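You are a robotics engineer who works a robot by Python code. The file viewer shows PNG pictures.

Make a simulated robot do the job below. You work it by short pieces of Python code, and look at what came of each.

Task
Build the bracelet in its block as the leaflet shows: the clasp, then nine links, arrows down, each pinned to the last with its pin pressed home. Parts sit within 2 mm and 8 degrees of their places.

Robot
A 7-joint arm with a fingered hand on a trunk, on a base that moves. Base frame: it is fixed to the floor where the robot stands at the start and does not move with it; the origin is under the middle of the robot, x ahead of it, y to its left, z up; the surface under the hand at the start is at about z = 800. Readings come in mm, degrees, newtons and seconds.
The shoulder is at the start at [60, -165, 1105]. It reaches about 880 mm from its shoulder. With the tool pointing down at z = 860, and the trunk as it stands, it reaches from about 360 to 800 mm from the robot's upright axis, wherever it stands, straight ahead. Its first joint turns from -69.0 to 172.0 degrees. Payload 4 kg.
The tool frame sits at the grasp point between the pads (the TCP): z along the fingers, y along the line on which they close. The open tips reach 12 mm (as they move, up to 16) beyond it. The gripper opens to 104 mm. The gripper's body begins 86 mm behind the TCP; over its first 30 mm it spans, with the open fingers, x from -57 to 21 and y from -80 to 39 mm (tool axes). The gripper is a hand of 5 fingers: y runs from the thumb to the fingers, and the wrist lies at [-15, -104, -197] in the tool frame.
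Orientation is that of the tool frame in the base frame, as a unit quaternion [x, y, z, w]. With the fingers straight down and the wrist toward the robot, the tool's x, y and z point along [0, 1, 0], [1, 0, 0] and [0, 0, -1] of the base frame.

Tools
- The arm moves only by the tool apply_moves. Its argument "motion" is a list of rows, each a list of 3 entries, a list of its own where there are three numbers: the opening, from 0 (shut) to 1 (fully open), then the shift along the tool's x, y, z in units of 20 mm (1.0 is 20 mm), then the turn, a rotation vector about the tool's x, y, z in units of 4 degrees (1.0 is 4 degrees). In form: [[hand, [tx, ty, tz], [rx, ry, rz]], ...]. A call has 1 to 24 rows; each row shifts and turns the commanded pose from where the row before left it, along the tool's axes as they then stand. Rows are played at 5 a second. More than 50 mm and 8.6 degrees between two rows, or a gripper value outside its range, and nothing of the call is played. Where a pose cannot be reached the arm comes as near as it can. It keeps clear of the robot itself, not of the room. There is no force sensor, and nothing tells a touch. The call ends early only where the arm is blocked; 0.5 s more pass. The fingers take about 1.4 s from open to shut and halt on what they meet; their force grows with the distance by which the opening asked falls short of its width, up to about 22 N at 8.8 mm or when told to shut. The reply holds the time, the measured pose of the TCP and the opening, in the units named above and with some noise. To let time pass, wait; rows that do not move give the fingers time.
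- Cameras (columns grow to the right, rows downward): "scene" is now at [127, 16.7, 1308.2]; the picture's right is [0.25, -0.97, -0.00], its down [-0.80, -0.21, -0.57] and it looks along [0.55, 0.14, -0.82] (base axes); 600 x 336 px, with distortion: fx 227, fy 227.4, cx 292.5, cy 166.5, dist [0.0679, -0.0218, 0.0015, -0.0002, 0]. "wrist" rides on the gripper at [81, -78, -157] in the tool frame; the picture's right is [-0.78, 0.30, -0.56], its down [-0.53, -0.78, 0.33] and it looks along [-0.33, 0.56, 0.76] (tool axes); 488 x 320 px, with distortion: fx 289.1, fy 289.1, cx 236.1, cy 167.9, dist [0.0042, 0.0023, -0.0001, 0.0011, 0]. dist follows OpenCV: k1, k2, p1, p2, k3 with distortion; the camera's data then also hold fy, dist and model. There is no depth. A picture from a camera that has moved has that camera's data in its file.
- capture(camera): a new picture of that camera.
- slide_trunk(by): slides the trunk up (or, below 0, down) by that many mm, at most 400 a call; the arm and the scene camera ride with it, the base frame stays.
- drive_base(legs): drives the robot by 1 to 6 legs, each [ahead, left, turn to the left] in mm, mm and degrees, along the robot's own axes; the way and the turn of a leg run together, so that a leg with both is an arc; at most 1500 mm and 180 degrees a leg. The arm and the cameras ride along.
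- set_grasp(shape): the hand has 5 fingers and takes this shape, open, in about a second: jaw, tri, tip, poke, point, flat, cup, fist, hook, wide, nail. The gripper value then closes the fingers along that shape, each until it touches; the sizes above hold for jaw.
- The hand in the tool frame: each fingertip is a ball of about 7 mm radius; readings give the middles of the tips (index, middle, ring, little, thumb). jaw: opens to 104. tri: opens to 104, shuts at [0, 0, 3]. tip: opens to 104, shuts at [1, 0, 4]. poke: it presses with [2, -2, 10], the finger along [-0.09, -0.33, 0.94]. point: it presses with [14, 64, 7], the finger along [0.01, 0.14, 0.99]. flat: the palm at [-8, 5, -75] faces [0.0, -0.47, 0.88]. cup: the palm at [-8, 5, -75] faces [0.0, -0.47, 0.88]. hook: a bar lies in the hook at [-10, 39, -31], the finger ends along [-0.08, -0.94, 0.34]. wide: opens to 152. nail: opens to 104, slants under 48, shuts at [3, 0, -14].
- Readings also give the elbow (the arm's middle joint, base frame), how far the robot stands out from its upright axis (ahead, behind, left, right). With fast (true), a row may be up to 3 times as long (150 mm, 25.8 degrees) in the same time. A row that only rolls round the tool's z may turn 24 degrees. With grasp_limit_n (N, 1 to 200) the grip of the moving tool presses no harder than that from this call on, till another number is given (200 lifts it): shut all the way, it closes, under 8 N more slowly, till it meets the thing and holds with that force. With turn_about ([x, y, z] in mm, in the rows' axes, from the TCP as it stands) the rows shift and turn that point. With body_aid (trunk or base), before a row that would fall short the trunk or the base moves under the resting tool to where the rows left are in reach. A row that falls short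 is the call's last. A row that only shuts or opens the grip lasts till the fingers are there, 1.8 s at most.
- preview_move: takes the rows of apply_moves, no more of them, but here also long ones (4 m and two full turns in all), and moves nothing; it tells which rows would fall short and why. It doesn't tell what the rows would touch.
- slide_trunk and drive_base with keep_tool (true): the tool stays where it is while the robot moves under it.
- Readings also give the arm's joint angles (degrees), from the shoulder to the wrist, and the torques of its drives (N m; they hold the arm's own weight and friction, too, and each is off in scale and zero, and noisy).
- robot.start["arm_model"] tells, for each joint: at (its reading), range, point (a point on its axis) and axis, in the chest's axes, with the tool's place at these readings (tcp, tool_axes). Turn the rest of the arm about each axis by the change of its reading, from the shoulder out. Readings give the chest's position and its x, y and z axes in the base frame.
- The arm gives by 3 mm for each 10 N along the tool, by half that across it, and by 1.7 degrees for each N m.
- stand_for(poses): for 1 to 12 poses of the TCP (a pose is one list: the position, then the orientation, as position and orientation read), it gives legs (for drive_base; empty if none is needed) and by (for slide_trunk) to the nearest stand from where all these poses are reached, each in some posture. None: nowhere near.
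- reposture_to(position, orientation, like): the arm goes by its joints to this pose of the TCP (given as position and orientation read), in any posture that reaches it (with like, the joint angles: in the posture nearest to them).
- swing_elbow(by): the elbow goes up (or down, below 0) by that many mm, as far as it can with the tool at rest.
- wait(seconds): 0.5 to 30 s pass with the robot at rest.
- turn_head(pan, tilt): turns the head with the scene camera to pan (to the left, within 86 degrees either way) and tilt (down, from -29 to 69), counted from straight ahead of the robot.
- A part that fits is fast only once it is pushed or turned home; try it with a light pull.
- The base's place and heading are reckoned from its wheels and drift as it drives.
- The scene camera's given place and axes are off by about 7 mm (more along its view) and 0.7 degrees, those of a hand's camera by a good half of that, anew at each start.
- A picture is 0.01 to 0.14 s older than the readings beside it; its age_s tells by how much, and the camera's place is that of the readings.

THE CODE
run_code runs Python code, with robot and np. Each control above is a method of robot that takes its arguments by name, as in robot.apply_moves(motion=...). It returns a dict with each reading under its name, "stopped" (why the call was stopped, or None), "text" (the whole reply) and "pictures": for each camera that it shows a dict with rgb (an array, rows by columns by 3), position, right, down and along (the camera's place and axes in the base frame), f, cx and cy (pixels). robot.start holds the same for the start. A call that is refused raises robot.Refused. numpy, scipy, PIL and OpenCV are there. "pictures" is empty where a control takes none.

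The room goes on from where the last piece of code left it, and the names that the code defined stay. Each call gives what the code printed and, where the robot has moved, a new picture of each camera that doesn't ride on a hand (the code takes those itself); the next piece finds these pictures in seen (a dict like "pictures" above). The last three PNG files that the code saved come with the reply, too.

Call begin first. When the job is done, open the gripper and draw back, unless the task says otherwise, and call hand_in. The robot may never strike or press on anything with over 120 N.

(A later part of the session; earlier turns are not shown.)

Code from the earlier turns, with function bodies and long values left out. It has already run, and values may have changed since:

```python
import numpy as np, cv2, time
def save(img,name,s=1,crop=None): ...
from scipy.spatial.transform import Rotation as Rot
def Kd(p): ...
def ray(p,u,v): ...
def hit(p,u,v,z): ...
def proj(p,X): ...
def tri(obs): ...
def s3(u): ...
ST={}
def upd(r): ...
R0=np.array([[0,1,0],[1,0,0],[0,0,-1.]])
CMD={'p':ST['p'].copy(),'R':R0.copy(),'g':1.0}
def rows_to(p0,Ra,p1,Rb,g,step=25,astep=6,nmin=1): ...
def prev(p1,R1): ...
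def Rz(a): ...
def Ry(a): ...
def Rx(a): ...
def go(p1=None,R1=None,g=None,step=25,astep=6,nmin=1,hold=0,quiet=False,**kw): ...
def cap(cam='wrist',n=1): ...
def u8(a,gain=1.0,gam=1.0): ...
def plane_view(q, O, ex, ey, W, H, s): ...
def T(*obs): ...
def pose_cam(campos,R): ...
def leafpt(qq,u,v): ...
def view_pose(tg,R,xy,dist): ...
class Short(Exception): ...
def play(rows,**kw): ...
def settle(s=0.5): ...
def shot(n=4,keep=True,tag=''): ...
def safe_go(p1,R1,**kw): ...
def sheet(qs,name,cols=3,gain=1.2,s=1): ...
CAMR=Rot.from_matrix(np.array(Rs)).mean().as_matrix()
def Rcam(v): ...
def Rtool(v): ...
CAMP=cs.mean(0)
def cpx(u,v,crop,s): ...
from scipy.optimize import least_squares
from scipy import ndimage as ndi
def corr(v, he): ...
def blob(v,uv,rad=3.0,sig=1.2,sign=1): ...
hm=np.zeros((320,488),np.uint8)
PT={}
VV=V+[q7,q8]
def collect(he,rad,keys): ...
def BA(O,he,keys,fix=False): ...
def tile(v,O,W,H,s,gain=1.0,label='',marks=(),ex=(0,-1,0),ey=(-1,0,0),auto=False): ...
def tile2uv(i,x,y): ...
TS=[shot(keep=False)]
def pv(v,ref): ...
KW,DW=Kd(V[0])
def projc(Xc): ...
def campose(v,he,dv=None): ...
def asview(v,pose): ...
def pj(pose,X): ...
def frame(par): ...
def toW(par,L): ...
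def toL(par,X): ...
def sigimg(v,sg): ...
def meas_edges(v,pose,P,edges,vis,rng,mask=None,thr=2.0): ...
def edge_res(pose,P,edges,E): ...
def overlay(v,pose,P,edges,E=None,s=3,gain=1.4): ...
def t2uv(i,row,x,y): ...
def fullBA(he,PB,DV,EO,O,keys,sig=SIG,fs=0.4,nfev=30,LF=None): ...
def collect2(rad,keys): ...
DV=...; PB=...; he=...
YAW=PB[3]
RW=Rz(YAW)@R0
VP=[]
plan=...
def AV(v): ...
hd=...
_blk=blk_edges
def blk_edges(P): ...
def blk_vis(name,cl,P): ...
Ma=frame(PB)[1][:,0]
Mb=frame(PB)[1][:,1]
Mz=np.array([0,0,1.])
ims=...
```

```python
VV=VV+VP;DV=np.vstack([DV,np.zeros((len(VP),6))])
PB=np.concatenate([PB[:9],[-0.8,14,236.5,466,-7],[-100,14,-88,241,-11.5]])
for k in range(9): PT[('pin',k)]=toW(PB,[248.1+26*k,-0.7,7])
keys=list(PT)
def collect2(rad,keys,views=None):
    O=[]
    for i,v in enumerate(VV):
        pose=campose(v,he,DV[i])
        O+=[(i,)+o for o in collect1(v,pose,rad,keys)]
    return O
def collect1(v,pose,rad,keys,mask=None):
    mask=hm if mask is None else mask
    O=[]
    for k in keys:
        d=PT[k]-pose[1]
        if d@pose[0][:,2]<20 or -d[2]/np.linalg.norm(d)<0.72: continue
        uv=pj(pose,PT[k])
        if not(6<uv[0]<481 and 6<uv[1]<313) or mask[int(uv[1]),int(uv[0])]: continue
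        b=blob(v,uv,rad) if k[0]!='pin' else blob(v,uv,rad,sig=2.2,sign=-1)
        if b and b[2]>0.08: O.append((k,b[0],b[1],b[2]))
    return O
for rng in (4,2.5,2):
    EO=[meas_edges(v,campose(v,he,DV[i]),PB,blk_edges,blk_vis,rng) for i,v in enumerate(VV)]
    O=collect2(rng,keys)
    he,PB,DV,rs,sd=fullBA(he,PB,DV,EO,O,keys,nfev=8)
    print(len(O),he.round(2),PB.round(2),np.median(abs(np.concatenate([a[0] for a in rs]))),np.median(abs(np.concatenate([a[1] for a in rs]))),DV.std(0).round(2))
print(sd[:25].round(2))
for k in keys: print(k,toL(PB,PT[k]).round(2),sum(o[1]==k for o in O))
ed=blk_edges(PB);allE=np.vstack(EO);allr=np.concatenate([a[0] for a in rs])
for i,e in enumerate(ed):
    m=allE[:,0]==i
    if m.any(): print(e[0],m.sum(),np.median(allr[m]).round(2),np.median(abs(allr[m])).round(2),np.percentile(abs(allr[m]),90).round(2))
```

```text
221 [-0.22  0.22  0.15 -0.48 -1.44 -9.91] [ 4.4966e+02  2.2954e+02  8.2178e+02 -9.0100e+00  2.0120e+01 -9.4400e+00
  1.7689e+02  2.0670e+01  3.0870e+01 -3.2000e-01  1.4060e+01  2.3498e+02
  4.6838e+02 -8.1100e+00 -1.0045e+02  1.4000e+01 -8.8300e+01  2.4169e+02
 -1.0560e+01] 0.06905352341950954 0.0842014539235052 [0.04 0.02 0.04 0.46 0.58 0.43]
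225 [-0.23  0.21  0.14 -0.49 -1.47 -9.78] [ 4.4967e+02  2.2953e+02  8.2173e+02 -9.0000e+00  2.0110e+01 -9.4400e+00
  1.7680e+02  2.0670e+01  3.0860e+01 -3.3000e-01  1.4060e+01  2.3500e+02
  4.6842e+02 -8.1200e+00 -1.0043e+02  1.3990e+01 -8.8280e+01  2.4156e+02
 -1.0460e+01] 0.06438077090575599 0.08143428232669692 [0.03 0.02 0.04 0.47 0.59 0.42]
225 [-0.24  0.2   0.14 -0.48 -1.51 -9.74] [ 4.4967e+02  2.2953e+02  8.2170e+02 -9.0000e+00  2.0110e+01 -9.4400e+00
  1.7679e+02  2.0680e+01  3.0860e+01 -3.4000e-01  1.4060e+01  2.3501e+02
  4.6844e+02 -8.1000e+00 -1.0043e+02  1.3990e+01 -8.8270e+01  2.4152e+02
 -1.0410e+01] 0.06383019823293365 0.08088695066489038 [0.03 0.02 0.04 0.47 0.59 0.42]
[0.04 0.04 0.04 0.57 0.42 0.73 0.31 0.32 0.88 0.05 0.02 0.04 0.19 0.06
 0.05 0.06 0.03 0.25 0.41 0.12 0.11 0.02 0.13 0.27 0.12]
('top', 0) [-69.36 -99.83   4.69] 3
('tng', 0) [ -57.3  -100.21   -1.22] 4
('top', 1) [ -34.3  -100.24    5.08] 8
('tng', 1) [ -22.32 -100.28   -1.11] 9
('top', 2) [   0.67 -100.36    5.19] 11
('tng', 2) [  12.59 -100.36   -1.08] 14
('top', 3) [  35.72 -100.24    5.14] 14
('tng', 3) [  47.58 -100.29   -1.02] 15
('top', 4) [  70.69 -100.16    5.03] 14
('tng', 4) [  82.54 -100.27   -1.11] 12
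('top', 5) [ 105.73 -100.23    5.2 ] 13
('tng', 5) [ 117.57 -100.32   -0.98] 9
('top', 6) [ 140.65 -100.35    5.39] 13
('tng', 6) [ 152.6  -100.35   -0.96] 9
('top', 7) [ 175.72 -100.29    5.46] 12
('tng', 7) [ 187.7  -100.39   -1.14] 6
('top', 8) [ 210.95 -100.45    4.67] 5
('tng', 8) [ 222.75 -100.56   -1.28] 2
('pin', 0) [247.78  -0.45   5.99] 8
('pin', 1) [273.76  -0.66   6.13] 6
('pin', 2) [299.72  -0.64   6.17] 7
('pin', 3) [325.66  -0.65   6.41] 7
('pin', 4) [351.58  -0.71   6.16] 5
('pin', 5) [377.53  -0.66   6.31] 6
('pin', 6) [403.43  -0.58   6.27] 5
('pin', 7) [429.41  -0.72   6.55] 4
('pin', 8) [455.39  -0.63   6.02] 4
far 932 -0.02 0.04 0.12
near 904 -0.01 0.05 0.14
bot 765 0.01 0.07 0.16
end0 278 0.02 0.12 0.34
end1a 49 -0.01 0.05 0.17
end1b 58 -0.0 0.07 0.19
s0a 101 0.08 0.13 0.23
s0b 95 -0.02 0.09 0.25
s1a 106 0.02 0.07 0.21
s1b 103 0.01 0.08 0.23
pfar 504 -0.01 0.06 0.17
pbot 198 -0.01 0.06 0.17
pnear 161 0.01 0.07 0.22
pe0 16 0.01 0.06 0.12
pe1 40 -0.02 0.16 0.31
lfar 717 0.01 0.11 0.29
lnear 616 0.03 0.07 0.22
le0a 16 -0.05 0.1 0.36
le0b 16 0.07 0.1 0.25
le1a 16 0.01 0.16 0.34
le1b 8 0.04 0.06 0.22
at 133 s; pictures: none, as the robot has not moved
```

```python
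np.set_printoptions(suppress=True,linewidth=160)
CAMT=CAMP+CAMR@he[3:6]; CAMRT=CAMR@Rot.from_rotvec(np.radians(he[:3])).as_matrix()
print(CAMT)
ACTIVE=set(keys)
def toolpose(pose):
    Rt=pose[0]@CAMRT.T; return Rt,pose[1]-Rt@CAMT
def locate(v,mask=None,keys=None,extra=None,verbose=False):
    dv=np.zeros(6);keys=[k for k in ACTIVE] if keys is None else keys
    for rng in (3.5,2,1.5):
        pose=campose(v,he,dv)
        E=meas_edges(v,pose,PB,blk_edges,blk_vis,rng,mask);Op=collect1(v,pose,max(rng-1,1.5),keys,mask)
        X=np.array([PT[o[0]] for o in Op]).reshape(-1,3);U=np.array([o[1:3] for o in Op]).reshape(-1,2)
        fs=0.5 if rng>3 else 0.2
        def res(d):
            ps=campose(v,he,d);rr=np.concatenate([edge_res(ps,PB,blk_edges,E)*0.6,(pj(ps,X)-U).ravel()])
            rr=np.sign(rr)*fs*np.sqrt(np.log1p((rr/fs)**2))/0.2
            return np.concatenate([rr,d/np.array([0.05]*3+[0.6]*3)])
        s=least_squares(res,dv,method='lm',diff_step=None);dv=s.x
    v['dv']=dv;v['pose']=campose(v,he,dv);v['Rt'],v['pt']=toolpose(v['pose']);v['E']=E
    v['L']=toL(PB,v['pt'])
    C=np.linalg.inv(s.jac.T@s.jac);Jt=np.array([(toL(PB,toolpose(campose(v,he,dv+1e-3*e))[1])-v['L'])/1e-3 for e in np.eye(6)]).T
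    v['sd']=np.sqrt(np.diag(Jt@C@Jt.T))
    if verbose: print('L',v['L'].round(2),'sd',v['sd'].round(2),'dv',dv.round(2),'n',len(E),len(Op),'res',np.median(abs(edge_res(v['pose'],PB,blk_edges,E))).round(2) if len(E) else None)
    return v
for v in TS[:8]: locate(v,verbose=True)
def tool2px(X): return projc((np.asarray(X,float)-CAMT)@CAMRT)
def draw_tips(v,s=8,crop=(190,150,290,280),gain=1.6):
    im=cv2.resize(u8(v['rgb'],gain)[crop[1]:crop[3],crop[0]:crop[2]],None,fx=s,fy=s,interpolation=cv2.INTER_CUBIC)
    for t in v['tips'][[0,4]]:
        u=tool2px(t);rad=7*289.1/((t-CAMT)@CAMRT[:,2])
        cv2.circle(im,(int((u[0]-crop[0]+.5)*s),int((u[1]-crop[1]+.5)*s)),int(rad*s),(255,0,0),1,cv2.LINE_AA)
    return im
save(draw_tips(VP[4]),'w2.png')
go([480,-100,900],RW)
print(prev([620,-150,870],RW))
go([600,-160,870],RW)
c1=shot(keep=False);save(u8(c1['rgb'],1.3),'w.png',3)
```

```text
[  85.69185677  -82.01137502 -165.07534971]
L [ 64.61 -21.01  47.42] sd [0.06 0.06 0.13] dv [ 0.   -0.01  0.03  0.37  0.58  0.12] n 122 3 res 0.07
L [ 64.34 -20.27  48.11] sd [0.06 0.07 0.13] dv [ 0.04 -0.01  0.01  0.68  0.81 -1.03] n 122 3 res 0.07
L [ 64.05 -19.56  47.71] sd [0.06 0.06 0.13] dv [ 0.01 -0.02  0.04  0.74  0.26 -0.77] n 122 3 res 0.07
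L [ 64.23 -19.68  48.23] sd [0.06 0.06 0.13] dv [-0.01 -0.02  0.05  0.4  -0.05  0.42] n 122 3 res 0.09
L [ 64.02 -18.77  48.9 ] sd [0.06 0.07 0.13] dv [-0.02 -0.01  0.02  0.1  -0.78  0.12] n 123 3 res 0.08
L [ 63.4  -20.27  49.63] sd [0.06 0.06 0.13] dv [ 0.01 -0.02 -0.06  0.43 -0.12 -0.45] n 124 3 res 0.06
L [ 62.39 -19.99  48.91] sd [0.06 0.06 0.13] dv [-0.01 -0.    0.04  0.08 -0.59 -0.47] n 123 3 res 0.08
L [ 62.43 -19.91  48.97] sd [0.06 0.06 0.13] dv [-0.01 -0.    0.04  0.12 -0.65 -0.52] n 122 3 res 0.07
t 135.2 pos [479.  -99.8 899.6] err [-1.   0.2 -0.4] rot err [ 0.16 -0.01 -0.09] w 23.9
every row is in reach
fingertips at the last pose, as now bent (base frame): [[639.0, -154.0, 867.0], [614.0, -159.0, 918.0], [608.0, -174.0, 926.0], [605.0, -185.0, 932.0], [598.0, -147.0, 868.0]]
t 136.9 pos [ 599.8 -159.   869.6] err [-0.2  1.  -0.4] rot err [ 0.32 -0.03 -0.42] w 23.9
at 137 s; pictures: scene, w2.png, w.png
```

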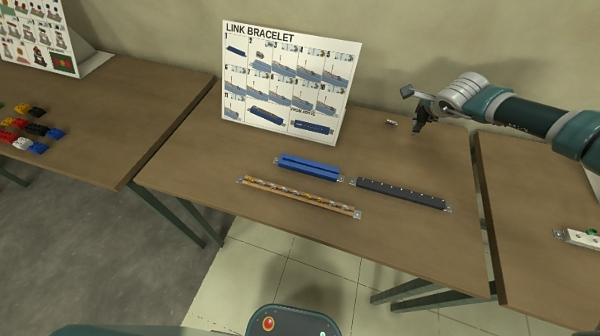

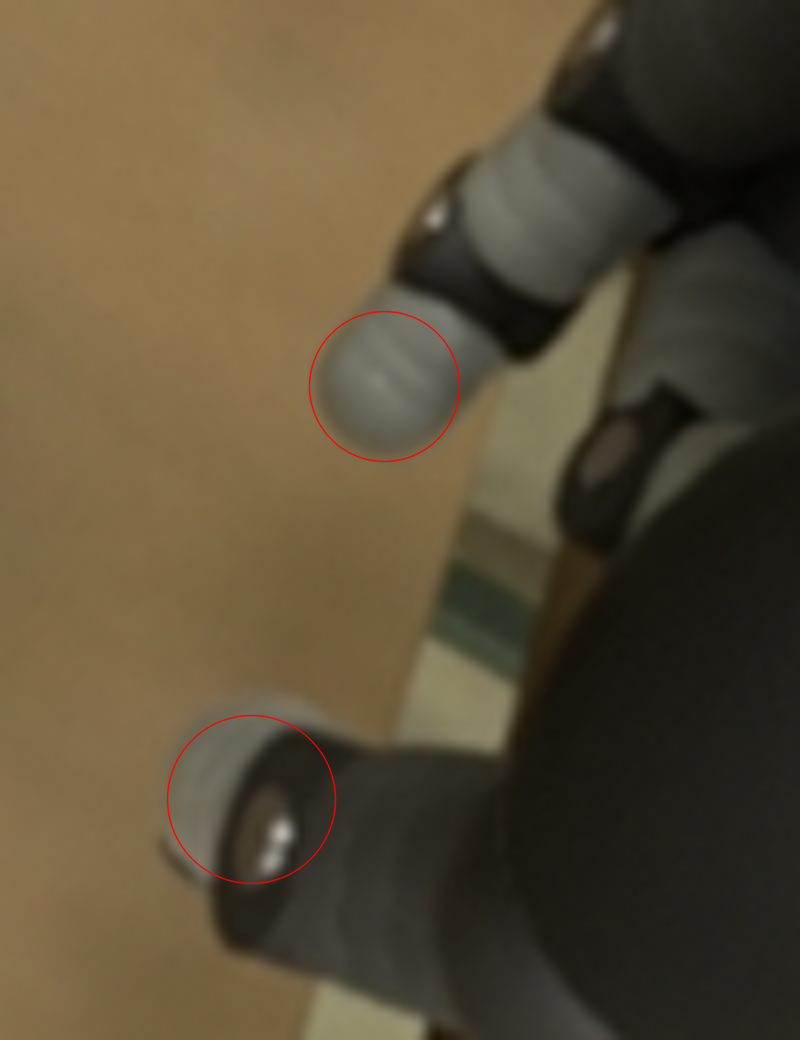

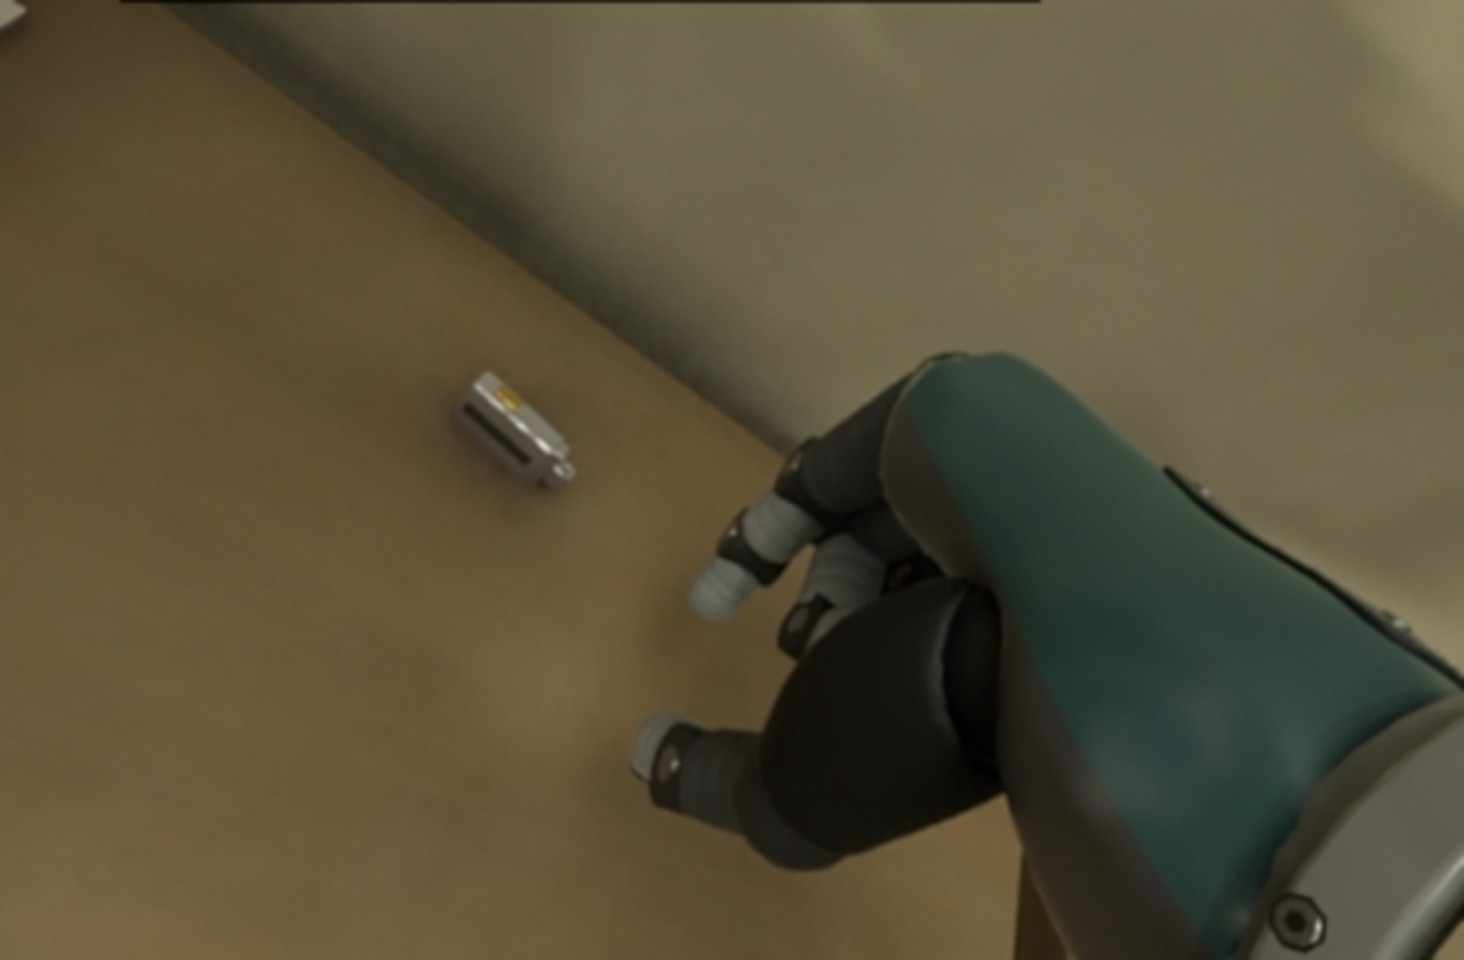

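```python
ZT=PB[2]-PB[7]
a=AV(c1);print(hit(a,s3(300),s3(108),ZT),hit(a,s3(760),s3(435),ZT),hit(a,s3(510),s3(397),ZT+22))
VC=[c1]
for pp,RR in [([655,-170,850],RW),([665,-200,850],RW),([630,-190,845],Rz(-25)@R0),([670,-140,860],Rz(-25)@R0),([670,-190,850],Rz(15)@R0)]:
    if safe_go(pp,RR): VC.append(shot(keep=False))
Oc=hit(a,s3(520),s3(420),ZT+22)
sheet([tile(AV(v),Oc,60,60,8,label=i,auto=True) for i,v in enumerate(VC)],'w.png')
print(Oc)
```

```text
[750.44461142 -23.5888788  801.02072662] [ 723.62195074 -208.22282651  801.02072662] [ 673.96645108 -108.6561261   823.02072662]
skip [670, -190, 850] would fall short: row 8, 9, 10 (row 8: joint 7 at its end (1 is at the shoulder); short by 4.0 mm and 3.0 degrees; another posture of the arm reaches 
[ 668.362086   -113.49392662  823.02072662]
at 144 s; pictures: scene, w.png
```

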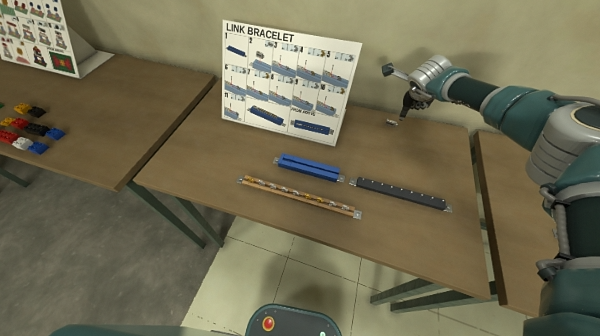

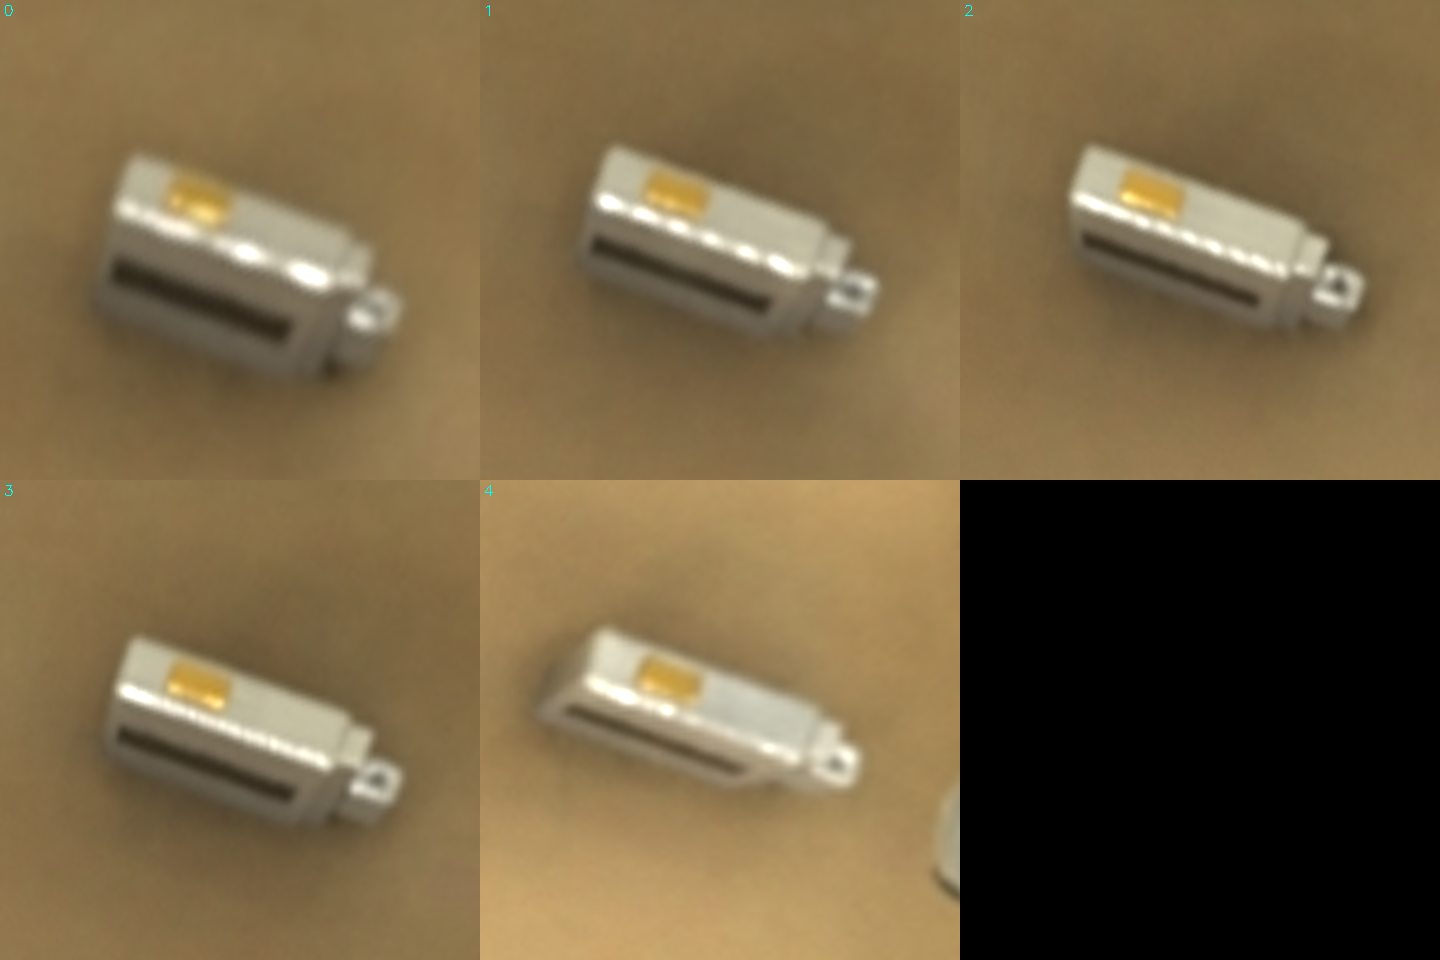

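```python
def ctri(pts):
    obs=[]
    for i,(x,y) in enumerate(pts):
        X=Oc+np.array([0,-1,0])*(x-(i%3)*480-240)/8+np.array([-1,0,0])*(y-(i//3)*480-240)/8
        obs.append((AV(VC[i]),*proj(AV(VC[i]),X)[0]))
    X,e=tri(obs);print(X.round(2),e);return X
gb=ctri([(199,201),(677,193),(1151,193),(198,686),(670,681)])
th=ctri([(374,309),(853,291),(1338,286),(377,780),(835,764)])
cf0=ctri([(133,153),(614,144),(1090,143),(135,635),(603,627)])
cf1=ctri([(352,231),(829,220),(1305,218),(353,712),(819,704)])
cn0=ctri([(112,211),(592,203),(1069,200),(114,692),(582,685)])
cn1=ctri([(330,290),(807,279),(1284,275),(331,770),(799,762)])
d=(cf1-cf0+cn1-cn0)/2;print(np.linalg.norm(d),np.degrees(np.arctan2(d[0],-d[1])),np.linalg.norm(cf0-cn0),(cf0+cf1+cn0+cn1)/4)
ims=[tile(asview(VV[i],campose(VV[i],he,DV[i])),toW(PB,[20,0,0]),70,24,20,gain=1.8,label=i,ex=Ma,ey=-Mb) for i in (9,10,13)]
sheet(ims,'w2.png',cols=1)
```

```text
[ 673.63 -107.95  822.71] [0.63, 1.01, 1.39, 1.41, 0.86]
[ 664.48 -132.34  815.22] [0.45, 0.65, 1.26, 1.16, 0.84]
[ 680.82 -100.23  820.81] [0.35, 0.9, 1.2, 1.32, 0.85]
[ 671.14 -127.61  820.79] [0.69, 0.86, 1.59, 1.49, 0.87]
[673.52 -97.55 820.8 ] [0.39, 0.69, 1.31, 1.26, 0.86]
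[ 663.8  -124.91  820.78] [0.68, 0.74, 1.74, 1.43, 0.71]
29.041221690892346 -19.51664609835997 7.774948881938862 [ 672.32270067 -112.576777    820.79361213]
at 144 s; pictures: w2.png
```

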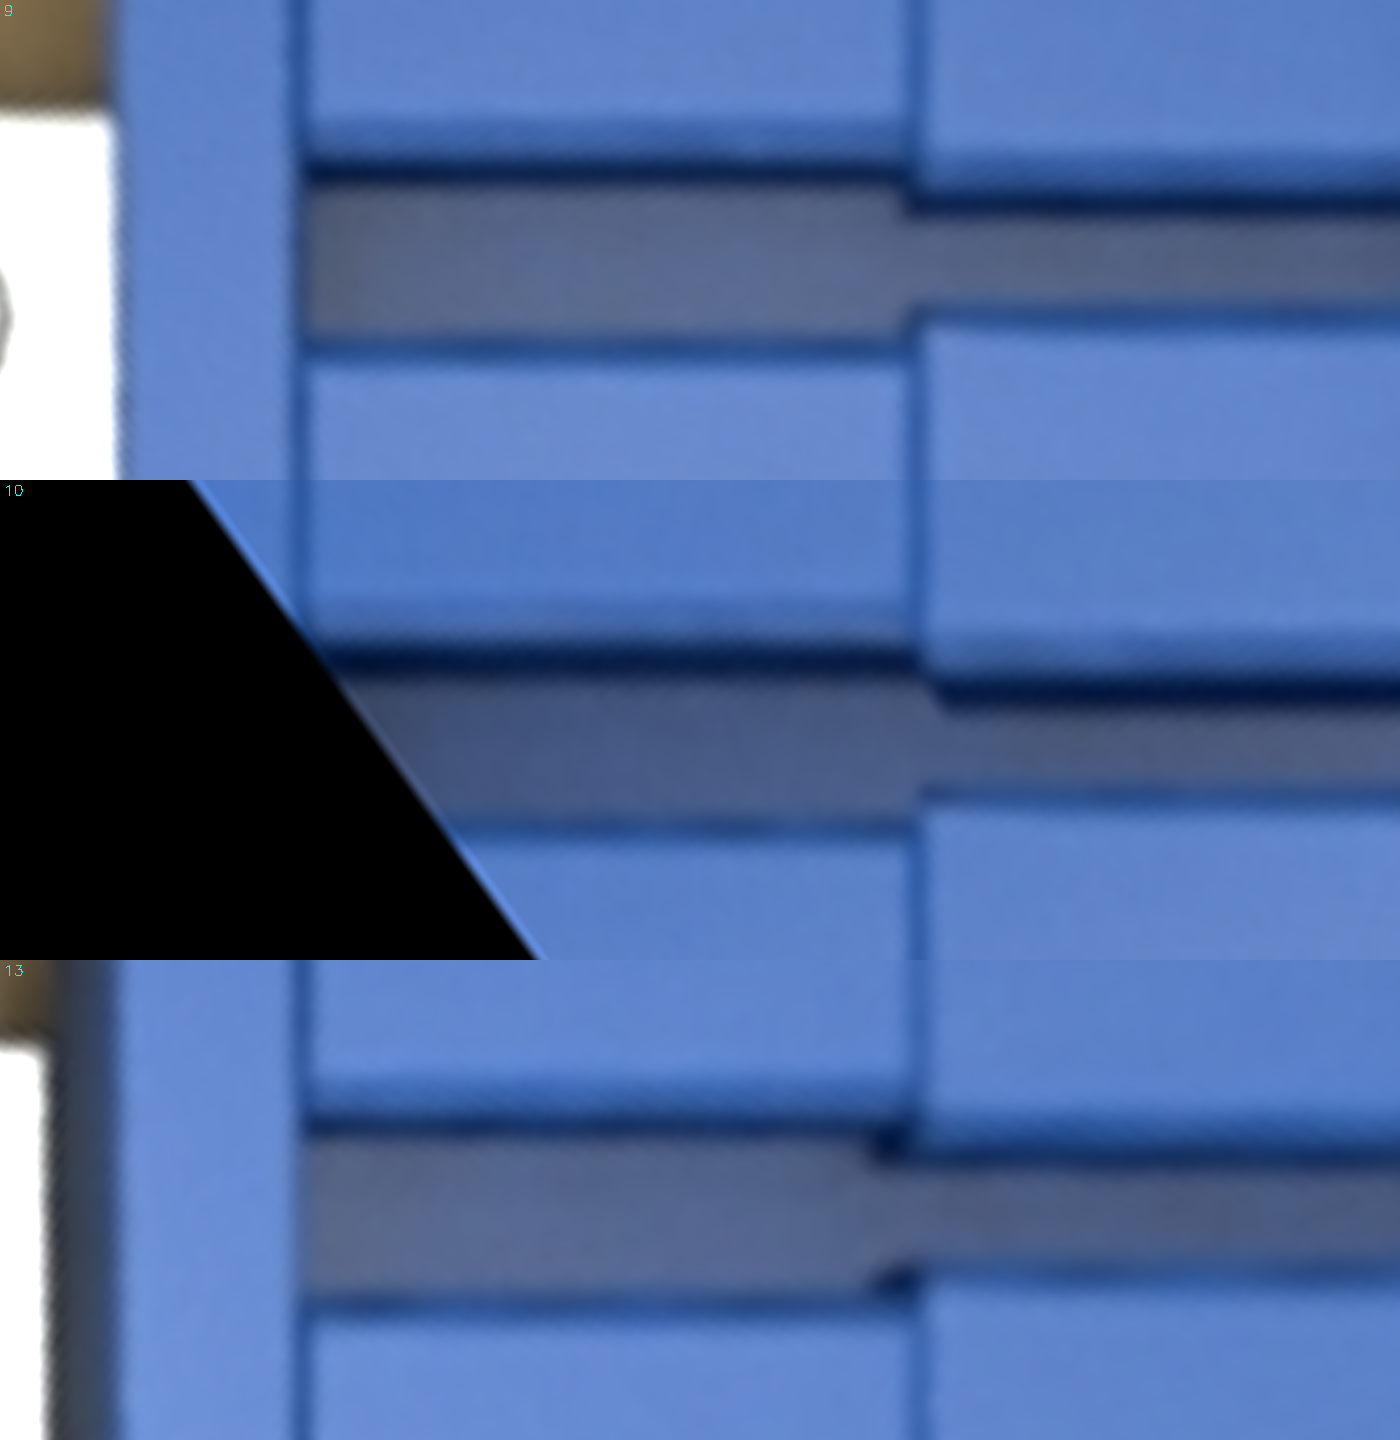

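```python
def look(n=4,loc=True,mask=None,verbose=True,sync=True):
    v=shot(n=n,keep=False)
    if loc: locate(v,mask=mask,verbose=verbose)
    else:
        v['pose']=campose(v,he);v['Rt'],v['pt']=toolpose(v['pose']);v['pt']=(v['pt']+v['tcp'])/2;v['L']=toL(PB,v['pt'])
    if sync: CMD['p']=v['pt'].copy();CMD['R']=v['Rt'].copy()
    return v
CLc=np.array([672.3,-112.6,821.0]);CLy=-19.5
RC=Rz(CLy)@R0
G=CLc+Rz(CLy)@np.array([0.3,-1.5,0.4])
t=prev(G,RC);print(t);assert 'every row' in t
go(G+[0,0,35],RC,g=0.21,hold=2);v=look(loc=False)
go(G+[0,0,16],RC,step=8);v=look(loc=False);print(v['pt']-G,v['tips'][[0,4]],v['w'])
def zoom(v,crop=(170,150,290,280),s=8,gain=1.6,marks=(),tmarks=()):
    im=cv2.resize(u8(v['rgb'],gain)[crop[1]:crop[3],crop[0]:crop[2]],None,fx=s,fy=s,interpolation=cv2.INTER_CUBIC)
    for us,col in ((([pj(v['pose'],m) for m in marks]),(255,0,0)),([tool2px(m) for m in tmarks],(0,255,0))):
        for u in us: cv2.circle(im,(int((u[0]-crop[0]+.5)*s*16),int((u[1]-crop[1]+.5)*s*16)),2*16,col,-1,cv2.LINE_AA,4)
    return im
save(zoom(v,marks=[cf0,cf1,cn0,cn1,gb,th]),'w.png')
```

```text
every row is in reach
fingertips at the last pose, as now bent (base frame): [[690.0, -121.0, 818.0], [664.0, -122.0, 869.0], [656.0, -136.0, 877.0], [652.0, -146.0, 883.0], [652.0, -107.0, 819.0]]
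t 144.5 pos [ 670.4 -113.2  858.2] err [-1.7  0.9  1.8] rot err [-0.09 -0.07 -0.29] w 21.0
t 146.2 pos [ 672.7 -115.   836.3] err [ 0.6 -0.9 -1.1] rot err [-0.07  0.09  0.28] w 21.1
[ 0.99488641 -1.07403422 14.81909416] [[  0.4  18.5   3.3]
 [  0.2 -19.2   2.8]] 21.1
at 147 s; pictures: scene, w.png
```

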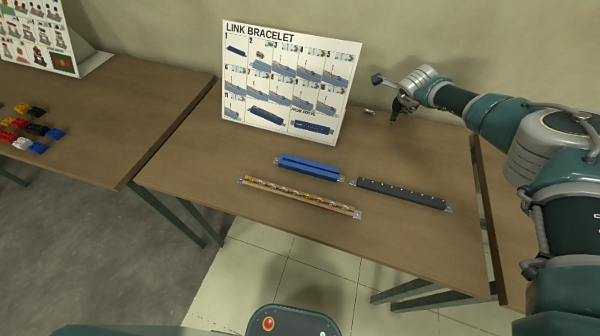

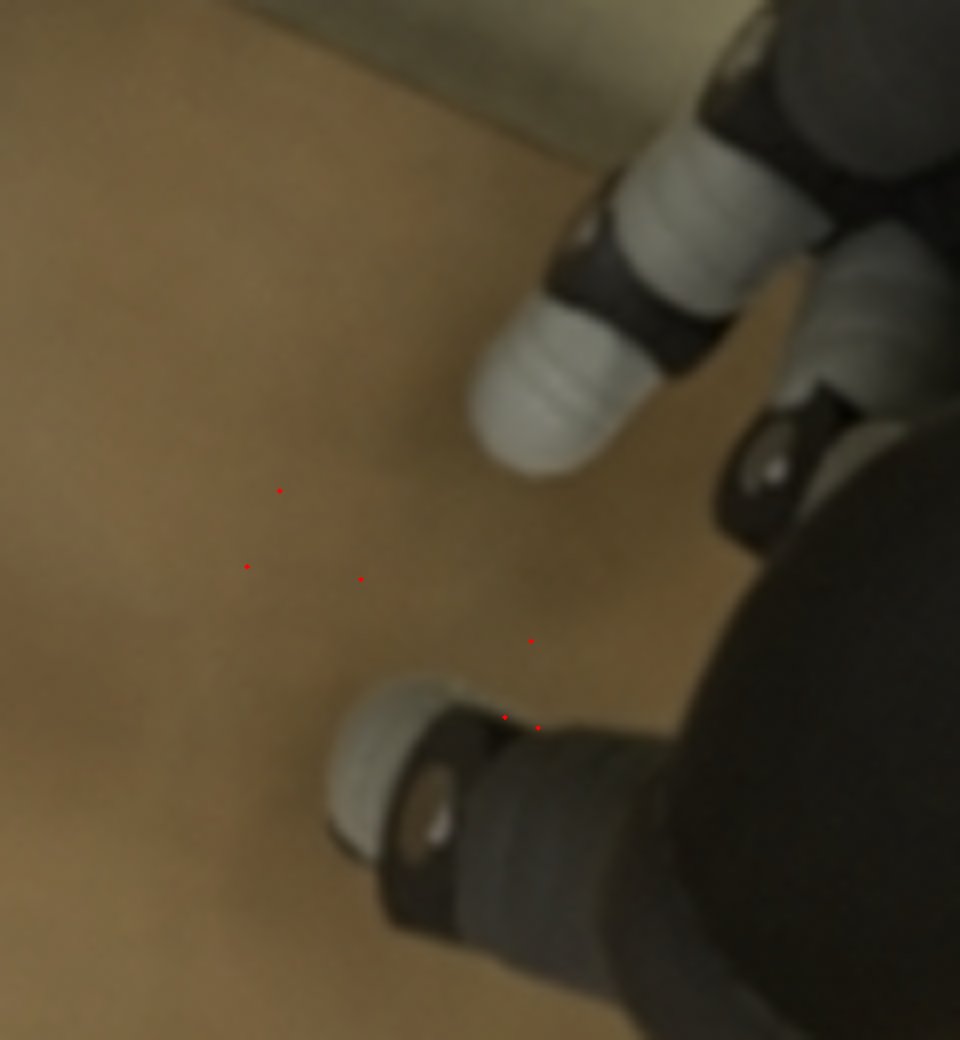

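```python
save(u8(v['rgb'],1.4),'w.png',3)
s=cap('scene',4);save(u8(s['rgb'],1.2),'s.png',8,crop=(330,60,480,160))
print(ST['r']['text'])
```

```text
t: 146.7
position: [672.7, -115.1, 836.5]
orientation: [0.815, 0.579, -0.001, 0.0]
grip_width: 21.1
shape: tip
fingertips: [[0.4, 18.5, 3.3], [-8.6, -3.5, -46.8], [-25.1, -7.5, -55.1], [-36.8, -8.5, -61.5], [0.2, -19.2, 2.8]]
joint angles: [81.9, 27.0, -107.5, 48.3, -114.9, 44.6, -120.6]
joint torques: [25.39, 1.07, 5.56, -0.69, -0.42, -0.3, 0.21]
elbow: [281.1, -181.8, 1148.9]
trunk travel left (down, up): [-691.0, 219.0]
robot x, y, heading: [-91.4, 118.0, 0.2]
stands out: [808.0, 240.0, 240.0, 377.0]
chest position: [-84.9, 116.8, 1195.1]
chest axes: [[1.0, 0.0021, -0.0036], [-0.0021, 1.0, 0.0025], [0.0036, -0.0025, 1.0]]
head pan, tilt: [10.0, 55.1]
at 147 s; pictures: w.png, s.png
```

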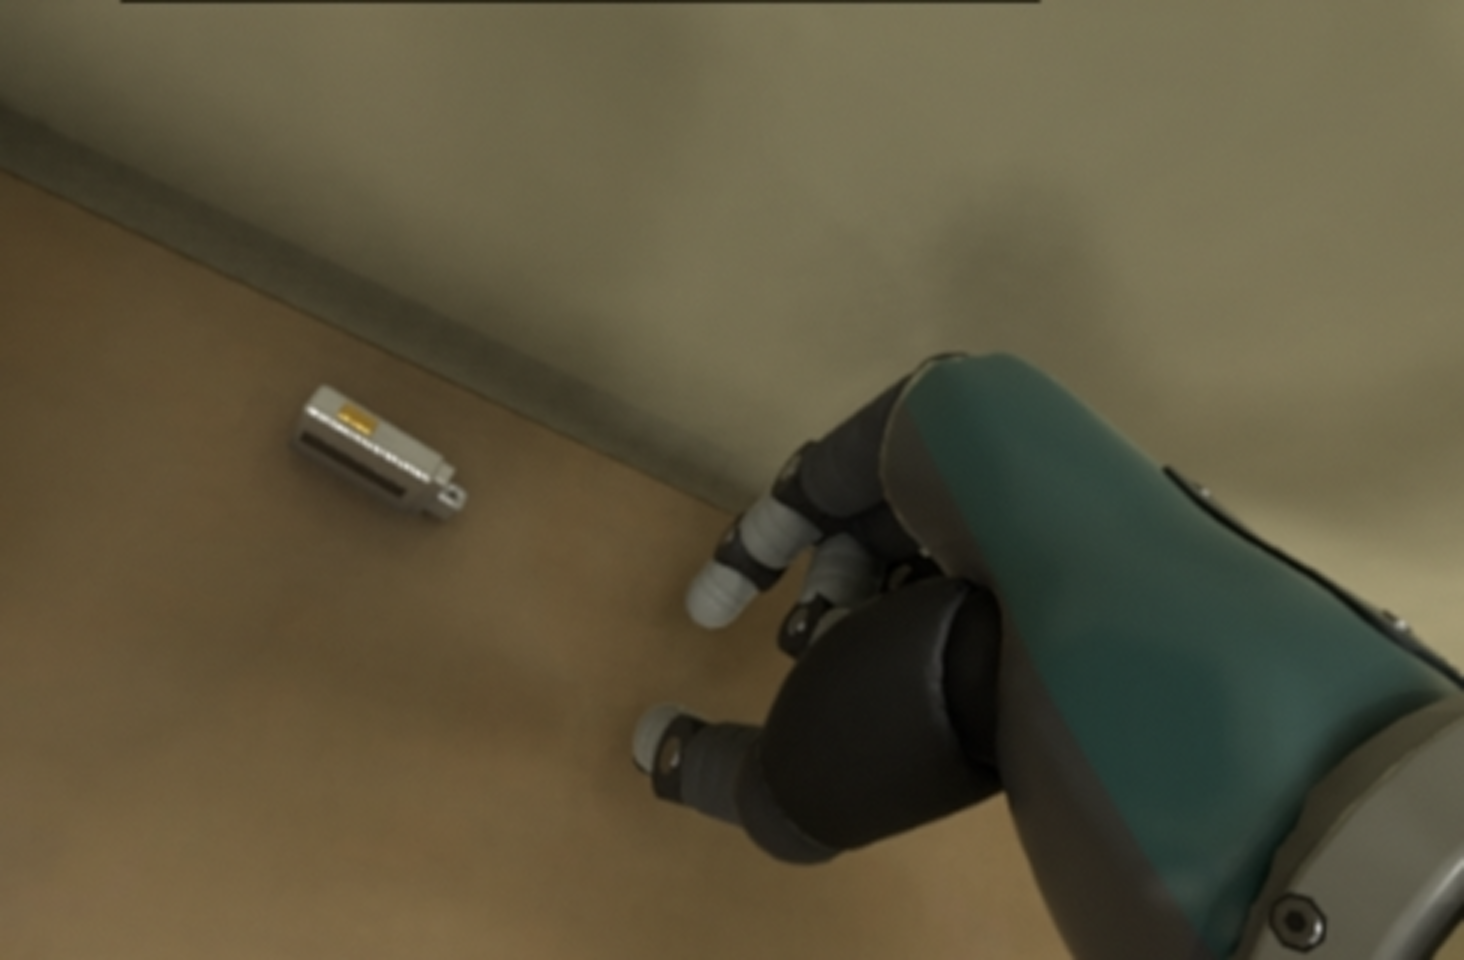

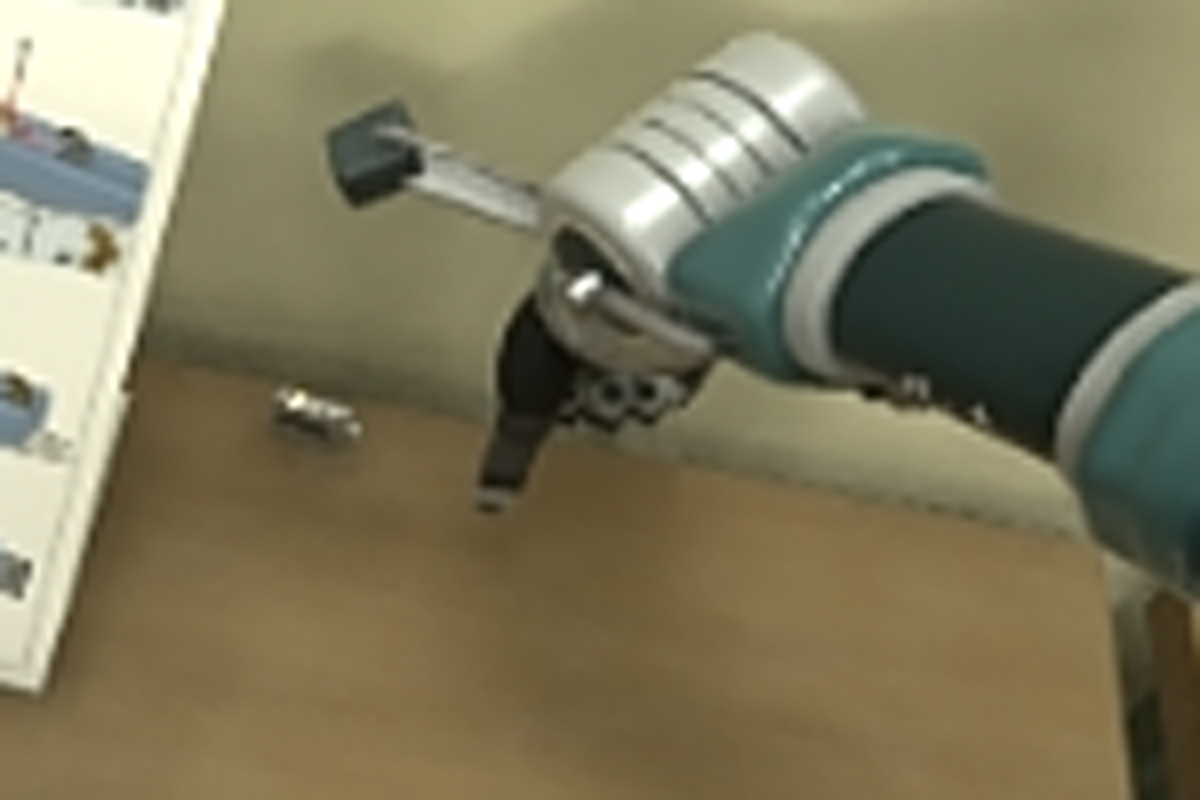

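```python
a=AV(v)
print('edge',toL(PB,hit(a,s3(5),s3(171),ZT)),toL(PB,hit(a,s3(700),s3(497),ZT)),'band',toL(PB,hit(a,s3(5),s3(110),ZT)),toL(PB,hit(a,s3(400),s3(318),ZT)))
gbn=hit(a,s3(356),s3(419),822.7);print(gbn,toL(PB,gbn))
VC=[v]
go(CMD['p']+[0,0,18],quiet=True)
VC.append(shot(keep=False))
for pp,RR in [([660,-100,855],RW),([690,-135,855],RW),([680,-80,860],Rz(-25)@R0)]:
    if safe_go(pp,RR): VC.append(shot(keep=False))
robot.wait(seconds=3);VC.append(shot(keep=False))
Oc=np.array([gbn[0]-2,gbn[1]-6,821])
sheet([tile(AV(v),Oc,60,60,8,label=i,auto=True) for i,v in enumerate(VC)],'w.png')
save(u8(VC[-1]['rgb'],1.4),'w2.png',3)
```

```text
edge [137.50263618 337.20540294 -20.6763756 ] [316.85603676 338.0308403  -20.6763756 ] band [130.97321512 351.35060276 -20.6763756 ] [219.93530725 348.2987088  -20.6763756 ]
[716.204563   -33.70667444 822.7       ] [218.32133555 304.41713176   1.00289778]
at 156 s; pictures: scene, w.png, w2.png
```

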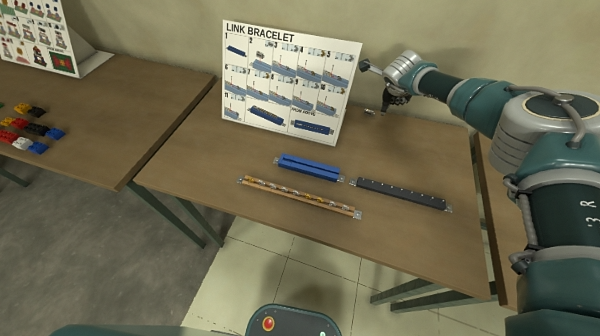

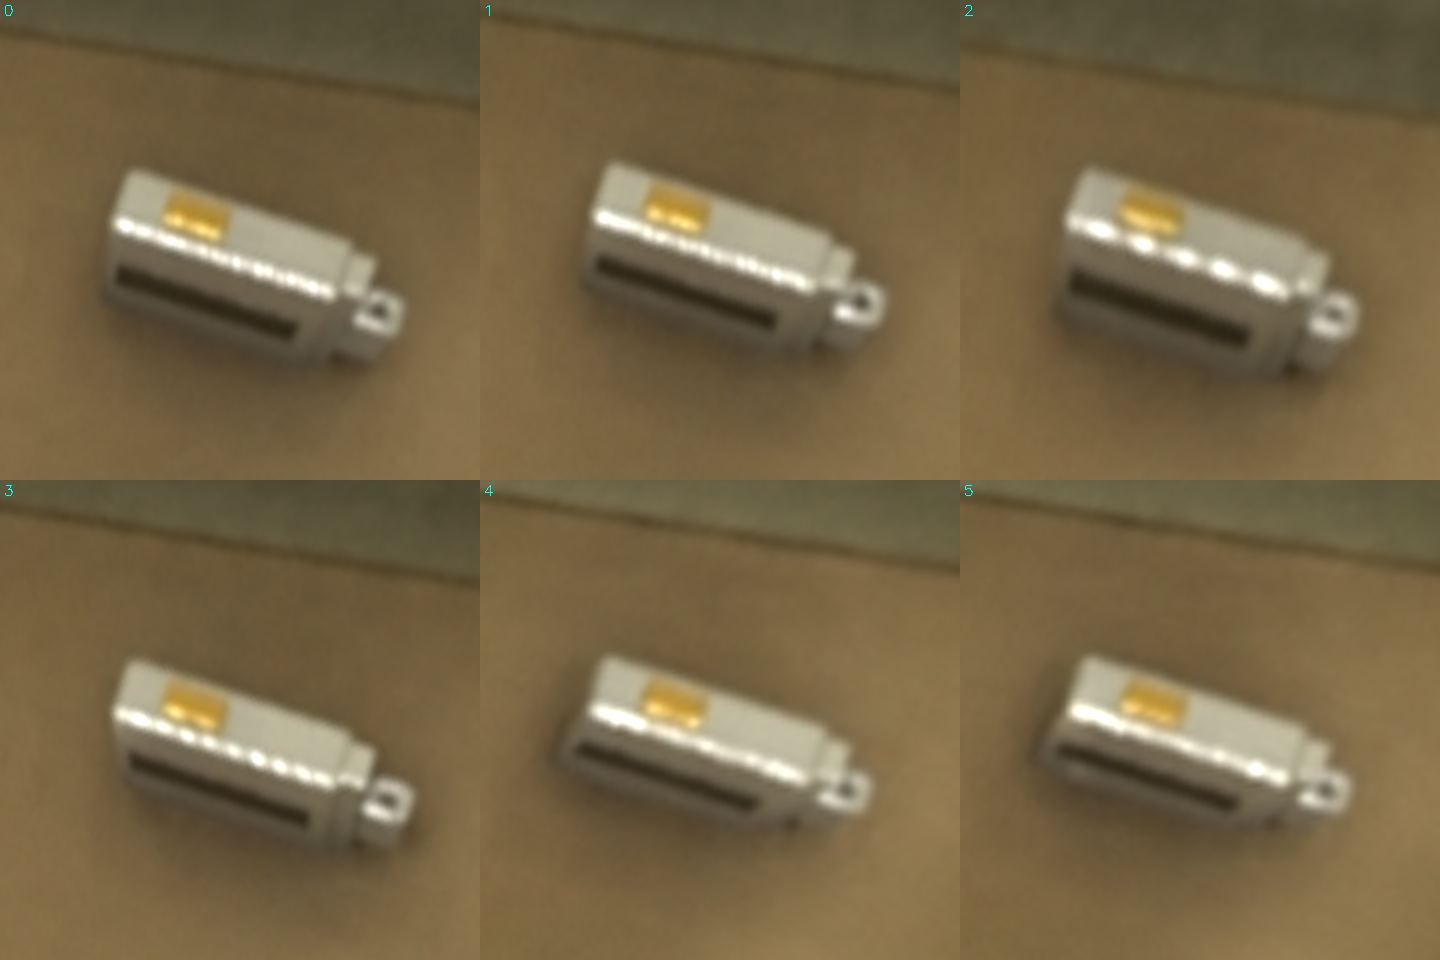

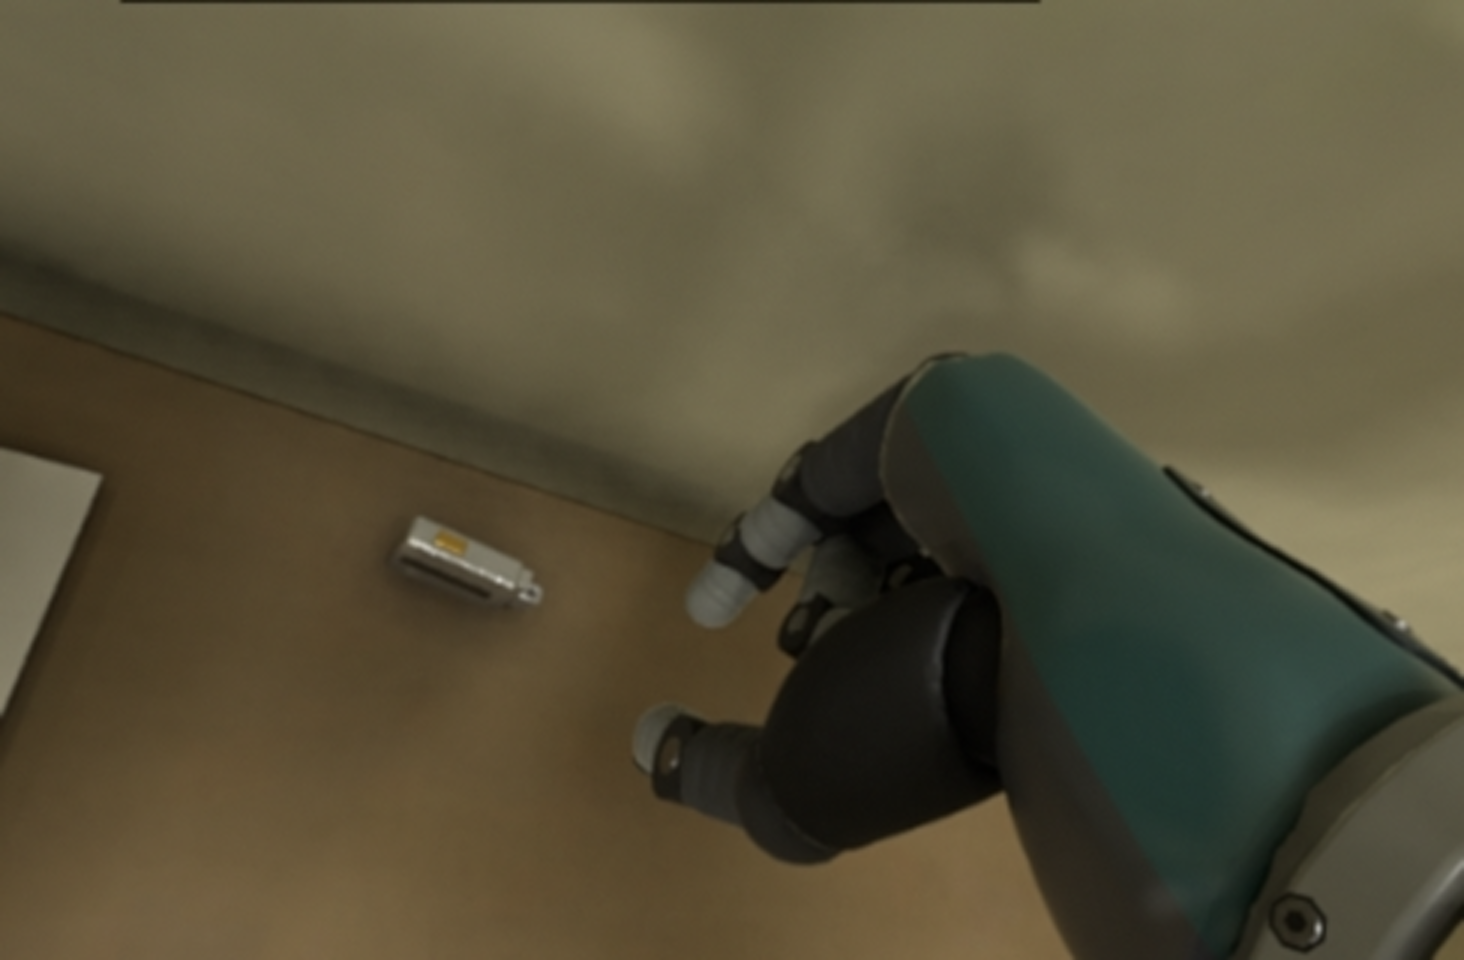

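```python
go([660,-130,865],RW,quiet=True)
def px2tool(u,v,ax,val):
    x=cv2.undistortPoints(np.array([[[u,v]]],float),KW,DW)[0,0];r=CAMRT@np.array([x[0],x[1],1]);return CAMT+r*(val-CAMT[ax])/r[ax]
for nm,(u,vv) in dict(dip=(733,545),pip=(792,472),pipout=(800,445),kn=(900,420),knout=(935,357)).items():
    print(nm,[px2tool(s3(u),s3(vv),0,x).round(0) for x in (6,12,18)])
VC=VC[:5]
gb=ctri([(197,216),(677,209),(1153,213),(196,707),(675,704)])
th=ctri([(379,311),(861,302),(1334,314),(388,801),(848,789)])
cf0=ctri([(131,168),(611,161),(1087,165),(131,658),(606,654)])
cf1=ctri([(354,243),(834,235),(1310,241),(355,733),(830,728)])
cn0=ctri([(110,226),(590,219),(1064,225),(111,716),(585,712)])
cn1=ctri([(333,301),(813,293),(1289,300),(334,791),(809,786)])
d=(cf1-cf0+cn1-cn0)/2;CLc=(cf0+cf1+cn0+cn1)/4;CLy=np.degrees(np.arctan2(d[0],-d[1]));print(np.linalg.norm(d),CLy,CLc,toL(PB,CLc))
# wall distance by plane sweep
def wallview(v,b): return plane_view(AV(v),toW(PB,[210,b,45]),Ma,-Mz,150,70,1).mean(2)
for b in range(340,400,5):
    A=[wallview(x,b) for x in (VC[2],VC[4],VC[3],VC[0])];A=[ndi.gaussian_filter(a,1.5)-ndi.gaussian_filter(a,6) for a in A];A=[a[15:-15,35:-35].ravel() for a in A]
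    print(b,np.corrcoef(A)[np.triu_indices(4,1)].round(2))
```

```text
dip [array([ 6., 27., -8.]), array([ 12.,  18., -20.]), array([ 18.,  10., -32.])]
pip [array([  6.,  42., -25.]), array([ 12.,  32., -35.]), array([ 18.,  23., -46.])]
pipout [array([  6.,  50., -24.]), array([ 12.,  40., -35.]), array([ 18.,  30., -46.])]
kn [array([  6.,  39., -60.]), array([ 12.,  29., -68.]), array([ 18.,  20., -76.])]
knout [array([  6.,  53., -66.]), array([ 12.,  42., -74.]), array([ 18.,  32., -81.])]
[716.17 -33.9  822.63] [0.39, 1.49, 0.65, 1.56, 0.81]
[707.76 -58.51 815.21] [0.33, 1.39, 0.75, 1.73, 0.58]
[722.9  -25.82 821.27] [0.44, 1.37, 0.68, 1.47, 0.88]
[713.69 -53.77 821.02] [0.31, 1.41, 0.61, 1.52, 0.67]
[715.87 -23.23 820.74] [0.53, 1.48, 0.81, 1.5, 0.84]
[706.48 -51.18 820.87] [0.34, 1.49, 0.55, 1.53, 0.68]
29.460783516740182 -18.402502378594356 [714.73417506 -38.50143364 820.97417282] [223.28704637 303.71465574  -0.7229294 ]
340 [ 0.04 -0.07 -0.31  0.06  0.11 -0.23]
345 [ 0.07 -0.22 -0.28  0.11  0.05 -0.29]
350 [ 0.11 -0.26 -0.24  0.09  0.06 -0.33]
355 [ 0.16 -0.26 -0.19  0.05  0.06 -0.34]
360 [ 0.13 -0.25 -0.15 -0.01  0.04 -0.34]
365 [ 0.07 -0.25 -0.12 -0.    0.04 -0.33]
370 [ 0.07 -0.24 -0.1   0.02  0.06 -0.32]
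375 [ 0.07 -0.24 -0.08  0.04  0.03 -0.3 ]
380 [ 0.07 -0.24 -0.06  0.03 -0.04 -0.28]
385 [ 0.01 -0.24 -0.05 -0.   -0.04 -0.25]
390 [-0.02 -0.24 -0.04 -0.01 -0.01 -0.21]
395 [-0.04 -0.26 -0.03 -0.01 -0.01 -0.17]
at 157 s; pictures: scene
```

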